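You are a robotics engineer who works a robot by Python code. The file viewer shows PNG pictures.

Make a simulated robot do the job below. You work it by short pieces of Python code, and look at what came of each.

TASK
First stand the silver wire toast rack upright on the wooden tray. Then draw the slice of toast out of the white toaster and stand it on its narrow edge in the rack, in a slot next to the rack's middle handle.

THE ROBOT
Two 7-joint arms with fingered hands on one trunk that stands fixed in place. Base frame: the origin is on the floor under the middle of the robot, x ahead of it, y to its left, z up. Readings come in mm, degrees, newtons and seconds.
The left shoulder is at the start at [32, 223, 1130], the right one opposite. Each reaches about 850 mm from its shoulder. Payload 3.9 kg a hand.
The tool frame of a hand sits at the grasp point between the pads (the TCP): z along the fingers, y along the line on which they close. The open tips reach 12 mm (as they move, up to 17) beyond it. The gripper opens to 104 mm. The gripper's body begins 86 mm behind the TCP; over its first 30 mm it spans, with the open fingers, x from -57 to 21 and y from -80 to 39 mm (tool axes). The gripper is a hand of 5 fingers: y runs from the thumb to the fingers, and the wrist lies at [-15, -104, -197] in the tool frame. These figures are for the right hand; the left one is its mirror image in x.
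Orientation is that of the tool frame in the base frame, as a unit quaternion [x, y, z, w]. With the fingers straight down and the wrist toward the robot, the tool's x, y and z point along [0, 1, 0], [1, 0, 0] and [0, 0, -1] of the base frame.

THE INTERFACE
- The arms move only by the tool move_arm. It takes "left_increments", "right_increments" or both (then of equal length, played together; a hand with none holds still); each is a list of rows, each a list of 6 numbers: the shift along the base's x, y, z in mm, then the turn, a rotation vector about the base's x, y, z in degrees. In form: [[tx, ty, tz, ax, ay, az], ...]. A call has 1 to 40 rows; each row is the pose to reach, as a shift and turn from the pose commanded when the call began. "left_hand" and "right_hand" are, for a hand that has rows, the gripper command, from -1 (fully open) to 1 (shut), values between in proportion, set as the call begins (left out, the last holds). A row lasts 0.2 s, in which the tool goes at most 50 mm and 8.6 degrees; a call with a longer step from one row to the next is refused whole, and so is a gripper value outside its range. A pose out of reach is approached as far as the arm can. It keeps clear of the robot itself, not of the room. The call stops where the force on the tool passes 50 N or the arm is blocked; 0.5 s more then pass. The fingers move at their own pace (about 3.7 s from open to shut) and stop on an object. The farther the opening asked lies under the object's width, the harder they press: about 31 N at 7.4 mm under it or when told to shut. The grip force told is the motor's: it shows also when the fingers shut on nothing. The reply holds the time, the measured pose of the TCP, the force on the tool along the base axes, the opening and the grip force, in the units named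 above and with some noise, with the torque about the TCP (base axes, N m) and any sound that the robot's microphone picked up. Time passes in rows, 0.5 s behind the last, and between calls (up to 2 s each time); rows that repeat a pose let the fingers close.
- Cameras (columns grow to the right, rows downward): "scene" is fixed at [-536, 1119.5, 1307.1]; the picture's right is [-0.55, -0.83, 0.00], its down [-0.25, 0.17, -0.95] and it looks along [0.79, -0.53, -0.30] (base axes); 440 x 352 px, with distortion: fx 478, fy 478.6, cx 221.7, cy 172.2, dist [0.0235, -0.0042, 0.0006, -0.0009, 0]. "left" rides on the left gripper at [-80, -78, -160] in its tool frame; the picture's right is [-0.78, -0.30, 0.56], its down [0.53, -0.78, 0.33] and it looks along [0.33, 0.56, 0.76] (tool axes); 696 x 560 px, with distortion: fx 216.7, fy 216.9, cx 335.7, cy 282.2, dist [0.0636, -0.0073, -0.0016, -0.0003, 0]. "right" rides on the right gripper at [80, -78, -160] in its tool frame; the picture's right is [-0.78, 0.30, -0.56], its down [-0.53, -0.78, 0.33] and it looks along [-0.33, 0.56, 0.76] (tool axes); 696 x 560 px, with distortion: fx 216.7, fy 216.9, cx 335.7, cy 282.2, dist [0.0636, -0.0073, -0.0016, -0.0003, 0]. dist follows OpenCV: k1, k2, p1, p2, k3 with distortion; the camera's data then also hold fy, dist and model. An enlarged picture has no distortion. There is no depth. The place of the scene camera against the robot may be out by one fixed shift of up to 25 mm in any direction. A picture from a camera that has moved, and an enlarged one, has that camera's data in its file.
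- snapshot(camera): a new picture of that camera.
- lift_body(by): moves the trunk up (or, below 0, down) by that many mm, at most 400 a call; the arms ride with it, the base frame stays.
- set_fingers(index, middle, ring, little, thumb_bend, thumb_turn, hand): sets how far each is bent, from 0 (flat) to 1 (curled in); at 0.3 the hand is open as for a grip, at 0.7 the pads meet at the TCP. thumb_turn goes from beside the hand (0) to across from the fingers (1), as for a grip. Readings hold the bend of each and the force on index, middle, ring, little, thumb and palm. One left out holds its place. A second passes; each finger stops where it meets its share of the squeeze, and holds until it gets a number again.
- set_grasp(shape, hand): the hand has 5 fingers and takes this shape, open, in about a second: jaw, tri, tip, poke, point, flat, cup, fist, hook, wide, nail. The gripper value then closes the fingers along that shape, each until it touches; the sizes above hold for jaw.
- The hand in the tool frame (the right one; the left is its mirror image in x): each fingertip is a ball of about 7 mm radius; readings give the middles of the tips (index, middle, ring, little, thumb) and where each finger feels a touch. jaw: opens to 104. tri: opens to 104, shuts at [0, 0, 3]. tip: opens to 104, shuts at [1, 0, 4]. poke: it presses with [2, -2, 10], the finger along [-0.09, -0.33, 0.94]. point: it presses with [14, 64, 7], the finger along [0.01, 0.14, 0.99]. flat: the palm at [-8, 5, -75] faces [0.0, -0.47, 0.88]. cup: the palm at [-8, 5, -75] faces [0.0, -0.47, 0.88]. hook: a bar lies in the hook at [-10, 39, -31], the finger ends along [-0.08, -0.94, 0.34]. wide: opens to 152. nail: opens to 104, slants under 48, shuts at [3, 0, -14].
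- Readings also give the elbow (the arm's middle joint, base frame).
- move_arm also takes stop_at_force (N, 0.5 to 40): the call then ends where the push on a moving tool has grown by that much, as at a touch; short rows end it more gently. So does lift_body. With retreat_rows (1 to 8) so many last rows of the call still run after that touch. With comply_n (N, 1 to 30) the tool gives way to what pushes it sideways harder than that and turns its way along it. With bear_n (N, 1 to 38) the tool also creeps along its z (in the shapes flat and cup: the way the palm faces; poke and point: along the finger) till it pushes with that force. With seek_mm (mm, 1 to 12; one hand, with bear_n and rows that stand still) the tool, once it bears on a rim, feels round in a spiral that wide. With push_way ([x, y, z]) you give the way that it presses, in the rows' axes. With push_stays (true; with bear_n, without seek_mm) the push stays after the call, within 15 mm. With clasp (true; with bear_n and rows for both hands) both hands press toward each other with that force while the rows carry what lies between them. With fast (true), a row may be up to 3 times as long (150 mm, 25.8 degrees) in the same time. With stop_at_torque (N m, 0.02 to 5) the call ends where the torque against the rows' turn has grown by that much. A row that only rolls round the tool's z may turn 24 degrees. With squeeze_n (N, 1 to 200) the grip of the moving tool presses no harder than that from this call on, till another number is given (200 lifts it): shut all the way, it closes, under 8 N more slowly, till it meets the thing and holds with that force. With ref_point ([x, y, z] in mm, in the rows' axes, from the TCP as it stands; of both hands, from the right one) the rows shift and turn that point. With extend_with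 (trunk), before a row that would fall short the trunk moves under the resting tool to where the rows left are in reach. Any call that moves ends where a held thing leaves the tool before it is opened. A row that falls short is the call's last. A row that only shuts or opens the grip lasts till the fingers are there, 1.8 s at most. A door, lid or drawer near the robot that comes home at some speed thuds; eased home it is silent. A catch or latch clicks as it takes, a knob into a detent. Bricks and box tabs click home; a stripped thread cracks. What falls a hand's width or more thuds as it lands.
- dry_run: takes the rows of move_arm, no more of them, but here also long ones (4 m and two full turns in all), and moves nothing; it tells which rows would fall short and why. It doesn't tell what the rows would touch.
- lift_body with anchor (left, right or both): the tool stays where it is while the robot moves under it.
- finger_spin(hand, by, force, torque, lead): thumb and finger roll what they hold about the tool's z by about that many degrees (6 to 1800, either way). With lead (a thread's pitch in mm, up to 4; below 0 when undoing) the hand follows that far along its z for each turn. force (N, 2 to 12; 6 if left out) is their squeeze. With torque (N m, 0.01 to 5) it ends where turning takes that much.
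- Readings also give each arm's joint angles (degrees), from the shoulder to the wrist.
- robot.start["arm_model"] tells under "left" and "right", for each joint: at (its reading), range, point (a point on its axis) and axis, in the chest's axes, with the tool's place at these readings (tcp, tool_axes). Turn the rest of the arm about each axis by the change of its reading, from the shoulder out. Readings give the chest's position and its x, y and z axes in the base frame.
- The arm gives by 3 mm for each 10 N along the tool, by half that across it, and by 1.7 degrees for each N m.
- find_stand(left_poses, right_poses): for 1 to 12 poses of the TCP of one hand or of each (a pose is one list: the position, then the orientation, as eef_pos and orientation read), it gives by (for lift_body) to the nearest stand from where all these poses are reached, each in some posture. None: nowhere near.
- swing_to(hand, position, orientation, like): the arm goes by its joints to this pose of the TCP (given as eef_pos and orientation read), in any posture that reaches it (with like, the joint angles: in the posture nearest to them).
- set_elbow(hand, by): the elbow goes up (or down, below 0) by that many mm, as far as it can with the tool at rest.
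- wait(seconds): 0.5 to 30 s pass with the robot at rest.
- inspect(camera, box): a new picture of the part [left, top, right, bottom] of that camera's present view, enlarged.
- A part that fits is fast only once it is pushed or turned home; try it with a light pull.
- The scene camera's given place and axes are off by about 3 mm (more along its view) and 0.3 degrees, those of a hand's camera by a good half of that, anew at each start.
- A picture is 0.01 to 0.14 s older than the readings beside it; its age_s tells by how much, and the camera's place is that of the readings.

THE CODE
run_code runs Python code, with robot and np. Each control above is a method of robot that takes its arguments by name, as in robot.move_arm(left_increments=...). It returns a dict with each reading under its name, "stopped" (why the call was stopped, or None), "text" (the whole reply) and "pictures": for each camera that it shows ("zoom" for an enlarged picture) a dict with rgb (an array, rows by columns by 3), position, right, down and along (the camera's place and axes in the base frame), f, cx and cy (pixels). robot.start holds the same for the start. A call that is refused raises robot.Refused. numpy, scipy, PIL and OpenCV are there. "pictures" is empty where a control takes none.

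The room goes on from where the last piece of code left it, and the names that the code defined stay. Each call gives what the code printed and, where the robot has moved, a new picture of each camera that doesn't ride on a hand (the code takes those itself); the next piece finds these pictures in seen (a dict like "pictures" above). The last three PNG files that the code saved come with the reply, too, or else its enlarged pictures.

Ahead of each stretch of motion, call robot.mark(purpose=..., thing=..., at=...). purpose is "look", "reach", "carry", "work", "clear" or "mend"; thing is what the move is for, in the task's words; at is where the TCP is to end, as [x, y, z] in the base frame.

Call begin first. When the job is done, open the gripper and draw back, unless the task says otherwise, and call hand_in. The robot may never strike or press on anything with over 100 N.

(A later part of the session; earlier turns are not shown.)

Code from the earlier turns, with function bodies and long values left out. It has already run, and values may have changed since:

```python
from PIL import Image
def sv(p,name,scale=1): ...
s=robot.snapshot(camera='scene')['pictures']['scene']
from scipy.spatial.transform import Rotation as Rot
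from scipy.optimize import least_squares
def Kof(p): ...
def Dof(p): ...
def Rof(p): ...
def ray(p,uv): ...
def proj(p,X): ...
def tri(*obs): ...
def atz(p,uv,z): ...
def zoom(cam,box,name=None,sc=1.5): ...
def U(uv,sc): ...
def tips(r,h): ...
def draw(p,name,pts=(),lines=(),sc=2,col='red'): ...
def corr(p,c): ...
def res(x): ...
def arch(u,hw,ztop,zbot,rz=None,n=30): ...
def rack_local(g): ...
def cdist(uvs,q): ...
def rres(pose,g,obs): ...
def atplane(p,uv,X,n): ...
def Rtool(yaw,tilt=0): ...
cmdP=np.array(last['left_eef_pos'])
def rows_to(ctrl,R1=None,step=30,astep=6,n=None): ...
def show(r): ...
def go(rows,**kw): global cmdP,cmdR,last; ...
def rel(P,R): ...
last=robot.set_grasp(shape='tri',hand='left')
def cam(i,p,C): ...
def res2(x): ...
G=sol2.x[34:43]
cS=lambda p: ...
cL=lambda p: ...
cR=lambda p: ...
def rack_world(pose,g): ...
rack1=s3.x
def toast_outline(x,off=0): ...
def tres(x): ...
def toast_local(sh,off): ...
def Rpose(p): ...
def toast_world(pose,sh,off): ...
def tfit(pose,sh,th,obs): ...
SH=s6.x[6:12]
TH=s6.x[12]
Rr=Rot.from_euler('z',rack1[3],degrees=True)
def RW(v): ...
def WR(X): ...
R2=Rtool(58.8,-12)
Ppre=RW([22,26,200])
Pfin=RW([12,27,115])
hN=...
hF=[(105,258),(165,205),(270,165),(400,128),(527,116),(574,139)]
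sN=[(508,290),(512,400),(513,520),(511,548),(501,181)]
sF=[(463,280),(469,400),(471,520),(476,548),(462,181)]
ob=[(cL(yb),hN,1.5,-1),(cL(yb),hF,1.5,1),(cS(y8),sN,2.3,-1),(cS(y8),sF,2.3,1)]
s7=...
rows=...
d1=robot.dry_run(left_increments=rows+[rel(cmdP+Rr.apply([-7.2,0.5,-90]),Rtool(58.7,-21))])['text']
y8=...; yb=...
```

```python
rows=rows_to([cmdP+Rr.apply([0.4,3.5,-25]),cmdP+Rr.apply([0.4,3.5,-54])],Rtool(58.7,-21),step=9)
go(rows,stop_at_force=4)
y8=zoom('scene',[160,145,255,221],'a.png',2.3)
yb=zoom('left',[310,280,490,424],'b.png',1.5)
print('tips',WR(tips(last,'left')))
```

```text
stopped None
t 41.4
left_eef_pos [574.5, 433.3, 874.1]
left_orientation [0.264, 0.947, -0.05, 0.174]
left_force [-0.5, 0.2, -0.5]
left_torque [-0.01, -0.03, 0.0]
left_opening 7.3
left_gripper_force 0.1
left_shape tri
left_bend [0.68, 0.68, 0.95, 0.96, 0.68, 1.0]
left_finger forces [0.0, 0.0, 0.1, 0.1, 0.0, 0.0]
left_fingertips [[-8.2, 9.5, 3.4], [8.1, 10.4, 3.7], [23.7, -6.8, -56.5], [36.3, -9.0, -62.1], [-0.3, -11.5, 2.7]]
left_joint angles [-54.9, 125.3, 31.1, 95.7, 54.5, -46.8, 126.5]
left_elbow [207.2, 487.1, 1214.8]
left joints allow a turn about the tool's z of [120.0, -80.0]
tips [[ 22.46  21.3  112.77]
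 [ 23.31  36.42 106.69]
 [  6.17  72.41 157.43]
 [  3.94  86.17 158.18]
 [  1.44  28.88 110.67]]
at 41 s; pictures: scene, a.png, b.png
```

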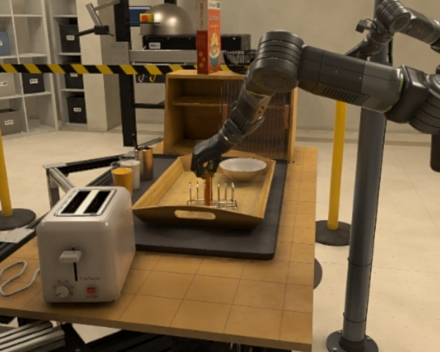

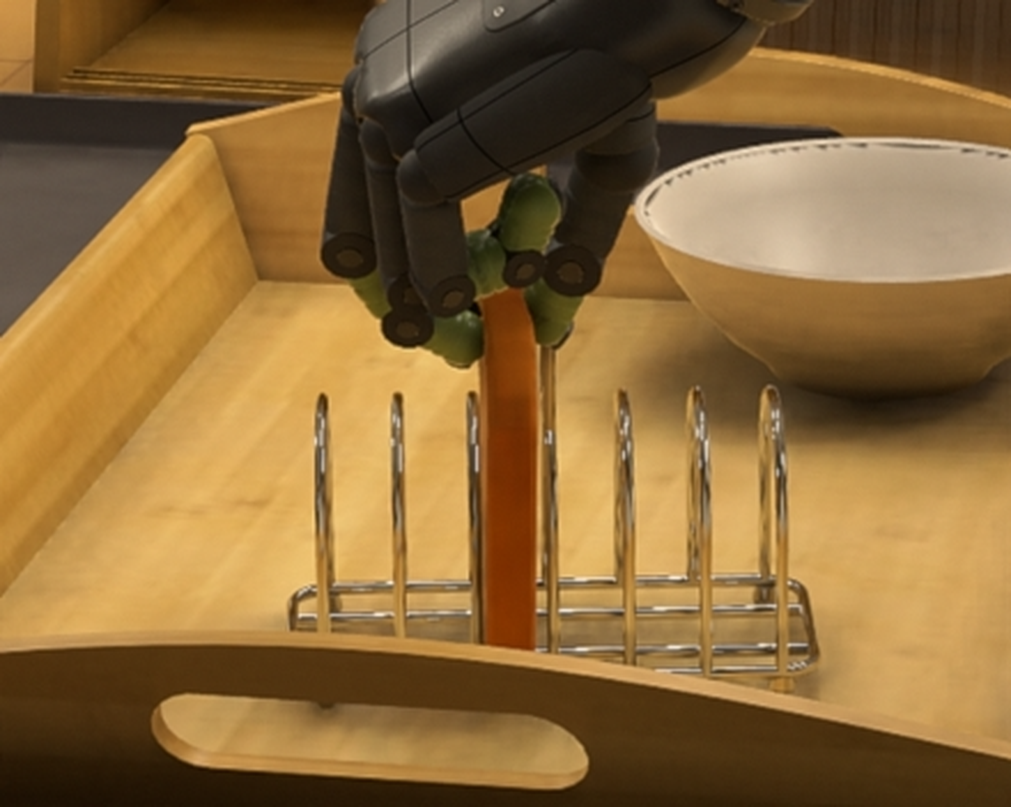

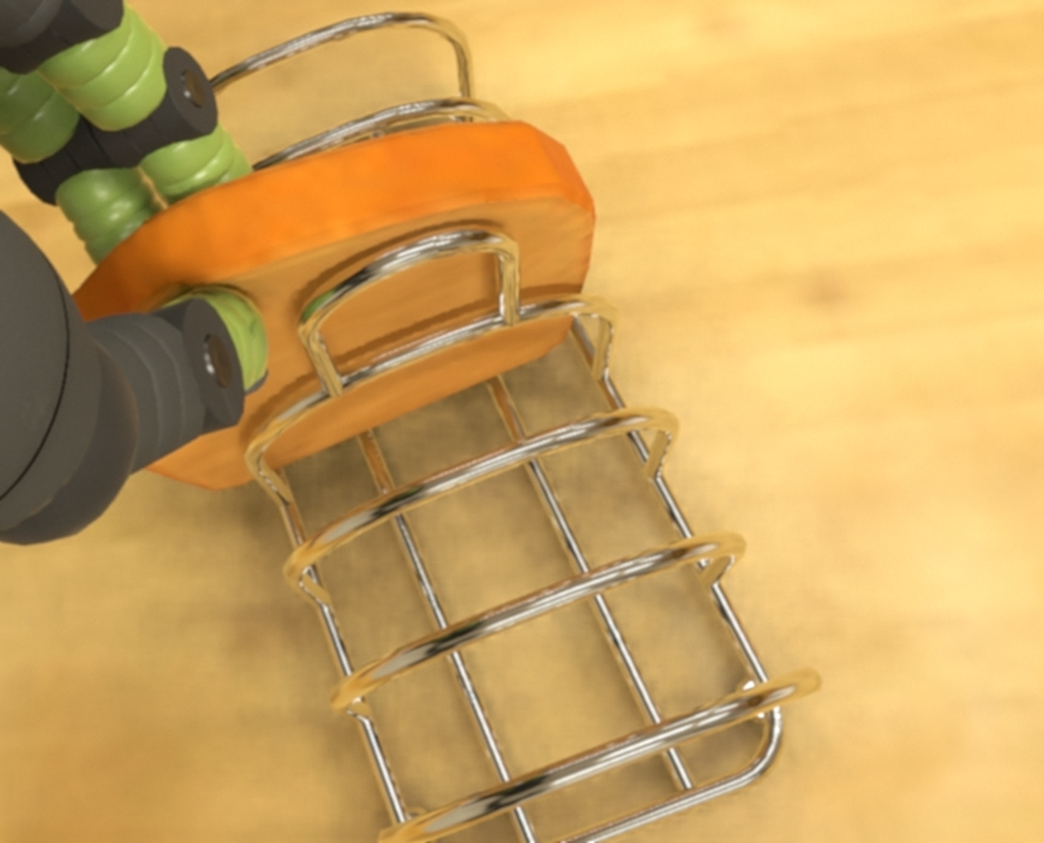

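```python
hN=[(250,268),(350,235),(450,207),(553,196),(592,214),(586,275),(572,330),(548,354),(420,408),(245,485),(216,490),(155,471)]; hF=[(105,258),(165,208),(270,168),(400,131),(519,121),(563,144)]
sN=[(536,400),(538,500),(537,620)]; sF=[(481,400),(482,500),(484,620)]
ob=[(cL(yb),hN,1.5,-1),(cL(yb),hF,1.5,1),(cS(y8),sN,2.3,-1),(cS(y8),sF,2.3,1)]
s8=least_squares(lambda x:tfit(x,s7.x[6:12],13,ob),np.r_[RW([10,10,11]),58,0,0])
print(s8.x,np.sqrt(np.mean(s8.fun**2)))
print('bottom mid',WR(s8.x[:3]),'corners',WR(Rpose(s8.x).apply([[0,34,0],[0,-34,0],[0,0,114]])+s8.x[:3]))
r1=robot.snapshot(camera='right')['pictures']['right']; print(proj(r1,[RW([10,0,10]),RW([10,0,110])]))
zr=zoom('right',[0,40,200,220],'a.png',1.5)
```

```text
[589.9  421.5  773.49  57.09  -0.62  -2.17] 0.6345936704386299
bottom mid [10.87 10.86 12.45] corners [[ 11.81  44.82  11.16]
 [  9.92 -23.1   13.74]
 [  9.75  15.2  126.36]]
[[ 63.72 164.05]
 [ 34.96 109.19]]
at 41 s; pictures: a.png
```

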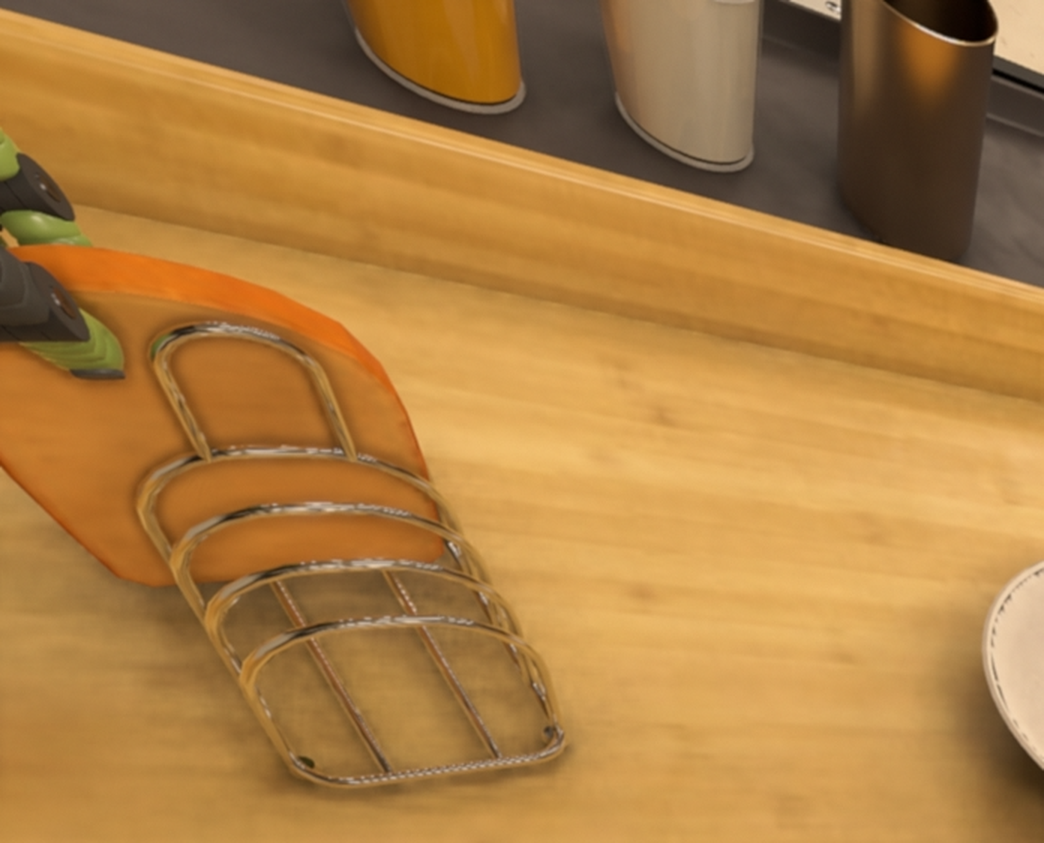

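```python
go([list(map(float,np.r_[Rr.apply([0,-1.5,-2]),0,0,0]))])
Pend=RW([-10,45,260])
robot.mark(purpose='clear',thing='slice of toast',at=list(map(float,Pend)))
go([[0]*6],left_hand=0.05)
y8=zoom('scene',[160,145,255,221],'a.png',2.3)
yb=zoom('left',[290,265,490,425],'b.png',1.5)
```

```text
stopped None
t 42.9
left_eef_pos [576.6, 433.9, 873.2]
left_orientation [0.265, 0.947, -0.05, 0.172]
left_force [0.6, -0.1, 0.5]
left_torque [0.01, 0.01, 0.03]
left_opening 7.2
left_gripper_force 0.1
left_shape tri
left_bend [0.67, 0.68, 0.95, 0.96, 0.67, 1.0]
left_finger forces [0.0, 0.0, 0.0, 0.1, 0.1, 0.1]
left_fingertips [[-8.8, 11.3, 3.3], [8.1, 10.4, 3.7], [23.7, -6.8, -56.5], [36.3, -9.0, -62.1], [-0.3, -11.5, 2.7]]
left_joint angles [-55.2, 125.4, 31.2, 95.3, 54.5, -46.6, 126.5]
left_elbow [211.0, 482.0, 1218.2]
left joints allow a turn about the tool's z of [120.0, -80.0]
stopped None
t 44.0
left_eef_pos [576.8, 434.4, 872.7]
left_orientation [0.265, 0.947, -0.05, 0.173]
left_force [0.0, -0.5, 0.7]
left_mean force [0.11, -0.26, 0.19]
left_torque [0.01, -0.01, 0.02]
left_opening 48.8
left_gripper_force 0.0
left_shape tri
left_bend [0.51, 0.51, 0.95, 0.96, 0.52, 1.0]
left_finger forces [0.1, 0.0, 0.0, 0.0, 0.0, 0.0]
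left_fingertips [[-8.7, 32.3, 3.3], [8.8, 31.9, 4.4], [23.7, -6.8, -56.5], [36.3, -9.0, -62.1], [0.6, -33.0, 3.1]]
left_joint angles [-55.3, 125.4, 31.1, 95.2, 54.4, -46.5, 126.5]
left_elbow [213.4, 484.0, 1215.6]
left joints allow a turn about the tool's z of [120.0, -80.0]
at 44 s; pictures: scene, a.png, b.png
```

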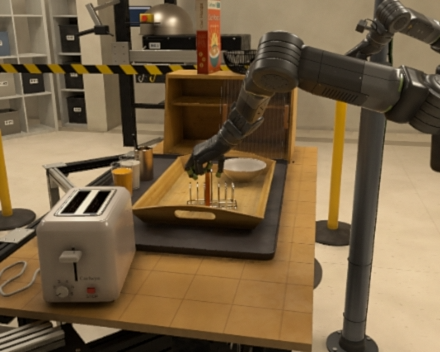

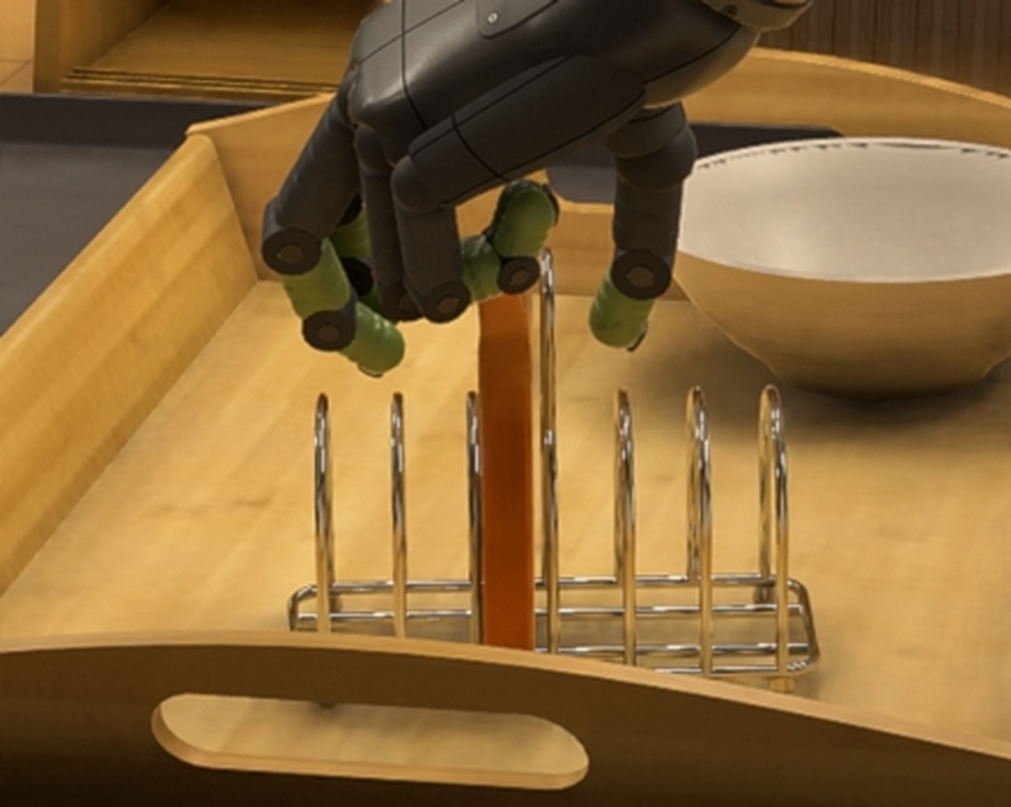

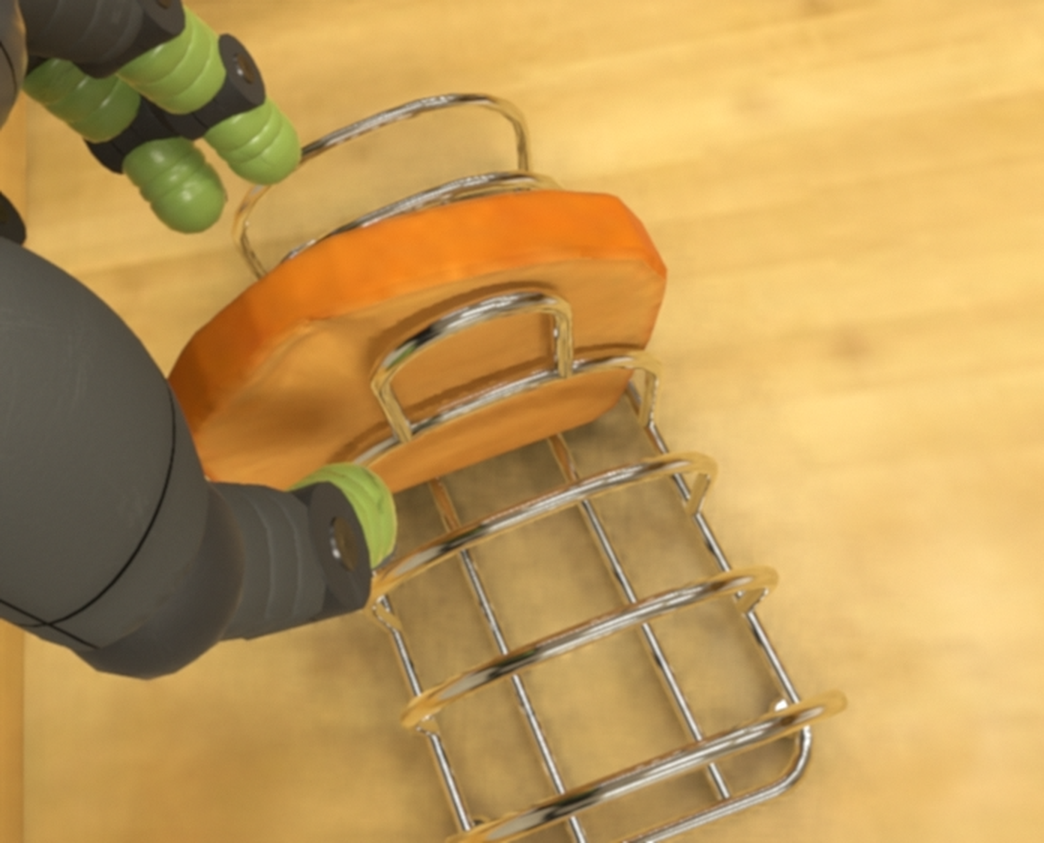

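```python
Pend=np.array([470,460,1030.])
robot.mark(purpose='clear',thing='slice of toast',at=list(map(float,Pend)))
rows=rows_to([cmdP+Rr.apply([0,35,105]),Pend],Rtool(45,-5),step=36)
d1=robot.dry_run(left_increments=rows)['text']; print(d1)
if d1.startswith('every row'):
    go(rows,left_hand=-1)
    y8=zoom('scene',[160,145,255,221],'a.png',2.3)
    zr=zoom('right',[0,40,200,220],'b.png',1.5)
    s_end=robot.snapshot(camera='scene')['pictures']['scene']
    Image.fromarray(np.vstack([s['rgb'][120:330,:330],s_end['rgb'][120:330,:330]]).astype('uint8')).resize((990,1260),Image.LANCZOS).save('c.png')
```

```text
every row is in reach
left fingertips at the last pose, as now bent (base frame): [[499.0, 475.0, 1028.0], [486.0, 487.0, 1027.0], [444.0, 474.0, 1085.0], [434.0, 481.0, 1090.0], [446.0, 435.0, 1028.0]]
stopped None
t 46.2
left_eef_pos [469.3, 457.5, 1031.7]
left_orientation [0.383, 0.923, -0.018, 0.041]
left_force [-0.6, -0.1, 0.5]
left_torque [0.01, 0.03, -0.04]
left_opening 97.6
left_gripper_force 0.1
left_shape tri
left_bend [0.31, 0.3, 0.95, 0.96, 0.34, 0.98]
left_finger forces [0.0, 0.0, 0.1, 0.0, 0.0, 0.1]
left_fingertips [[-8.9, 57.0, 3.7], [8.7, 59.0, 3.7], [23.7, -6.8, -56.5], [36.3, -9.0, -62.1], [-0.3, -58.4, 2.6]]
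left_joint angles [-15.7, 111.8, 23.8, 109.3, 74.6, -71.4, 80.7]
left_elbow [93.4, 523.2, 1246.5]
left joints allow a turn about the tool's z of [200.0, -130.0]
at 48 s; pictures: scene, a.png, b.png, c.png
```

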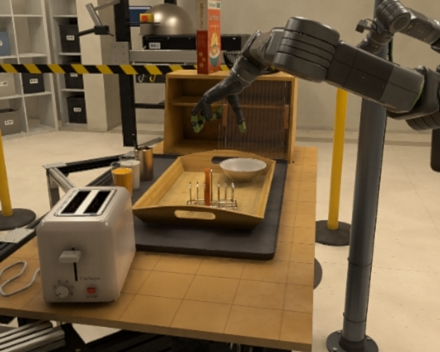

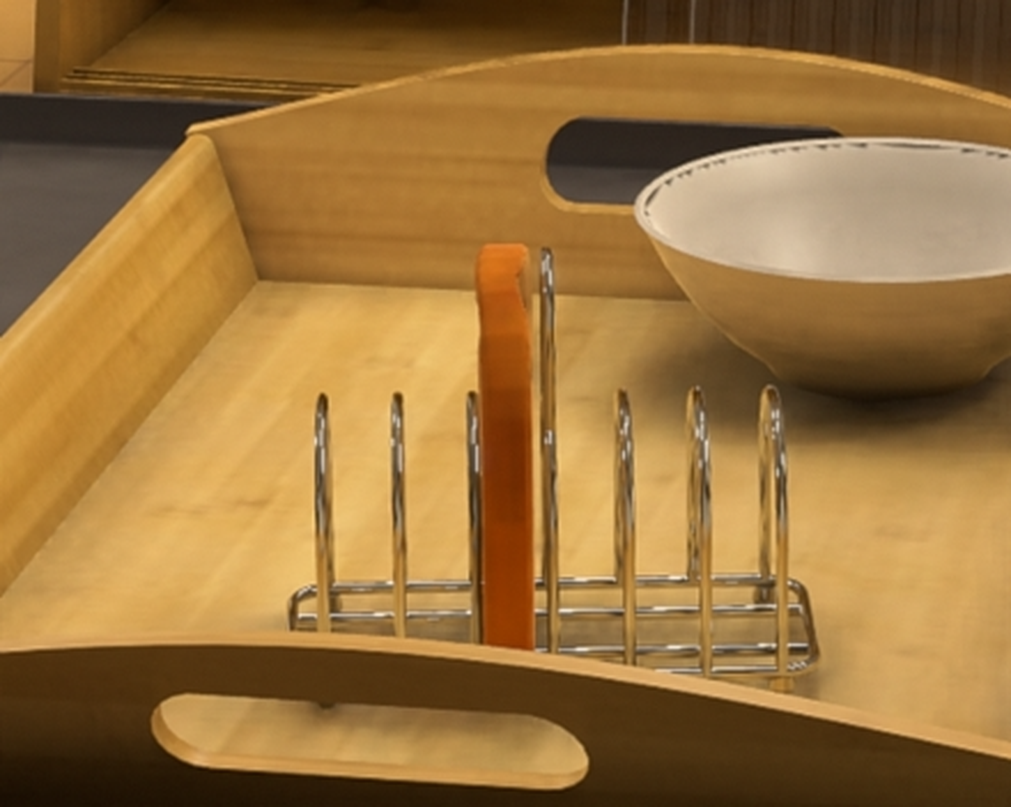

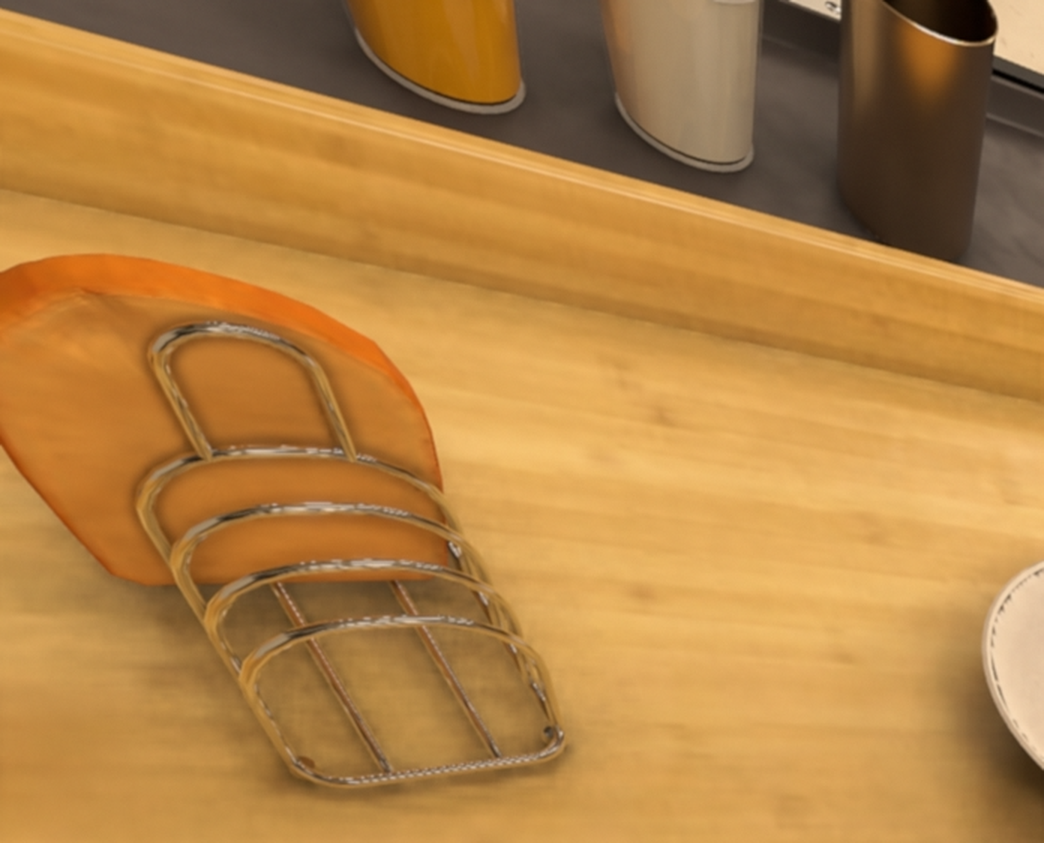

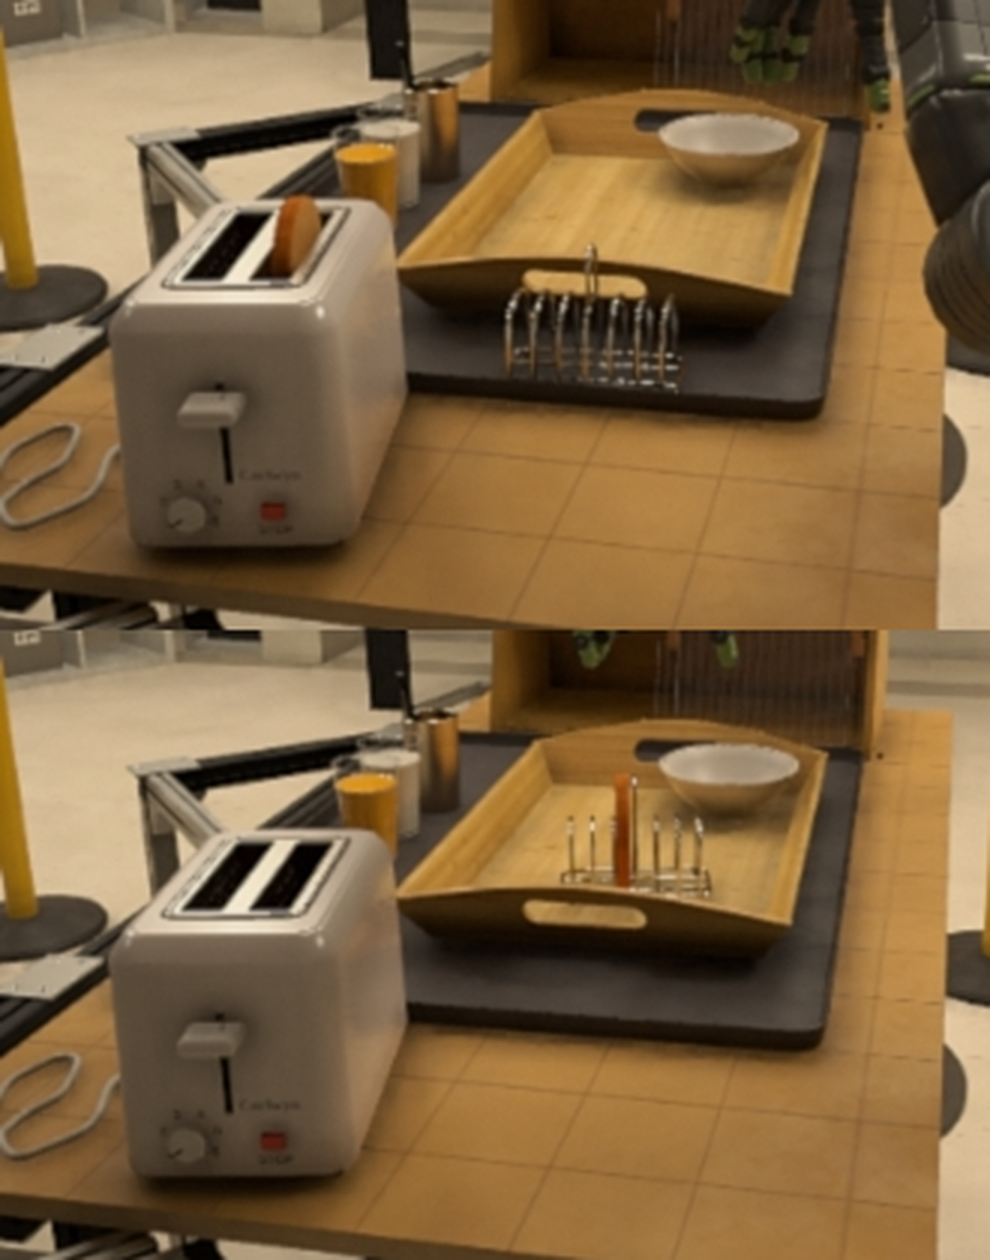

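Request:
hand_in()

```text
Handed in.
```

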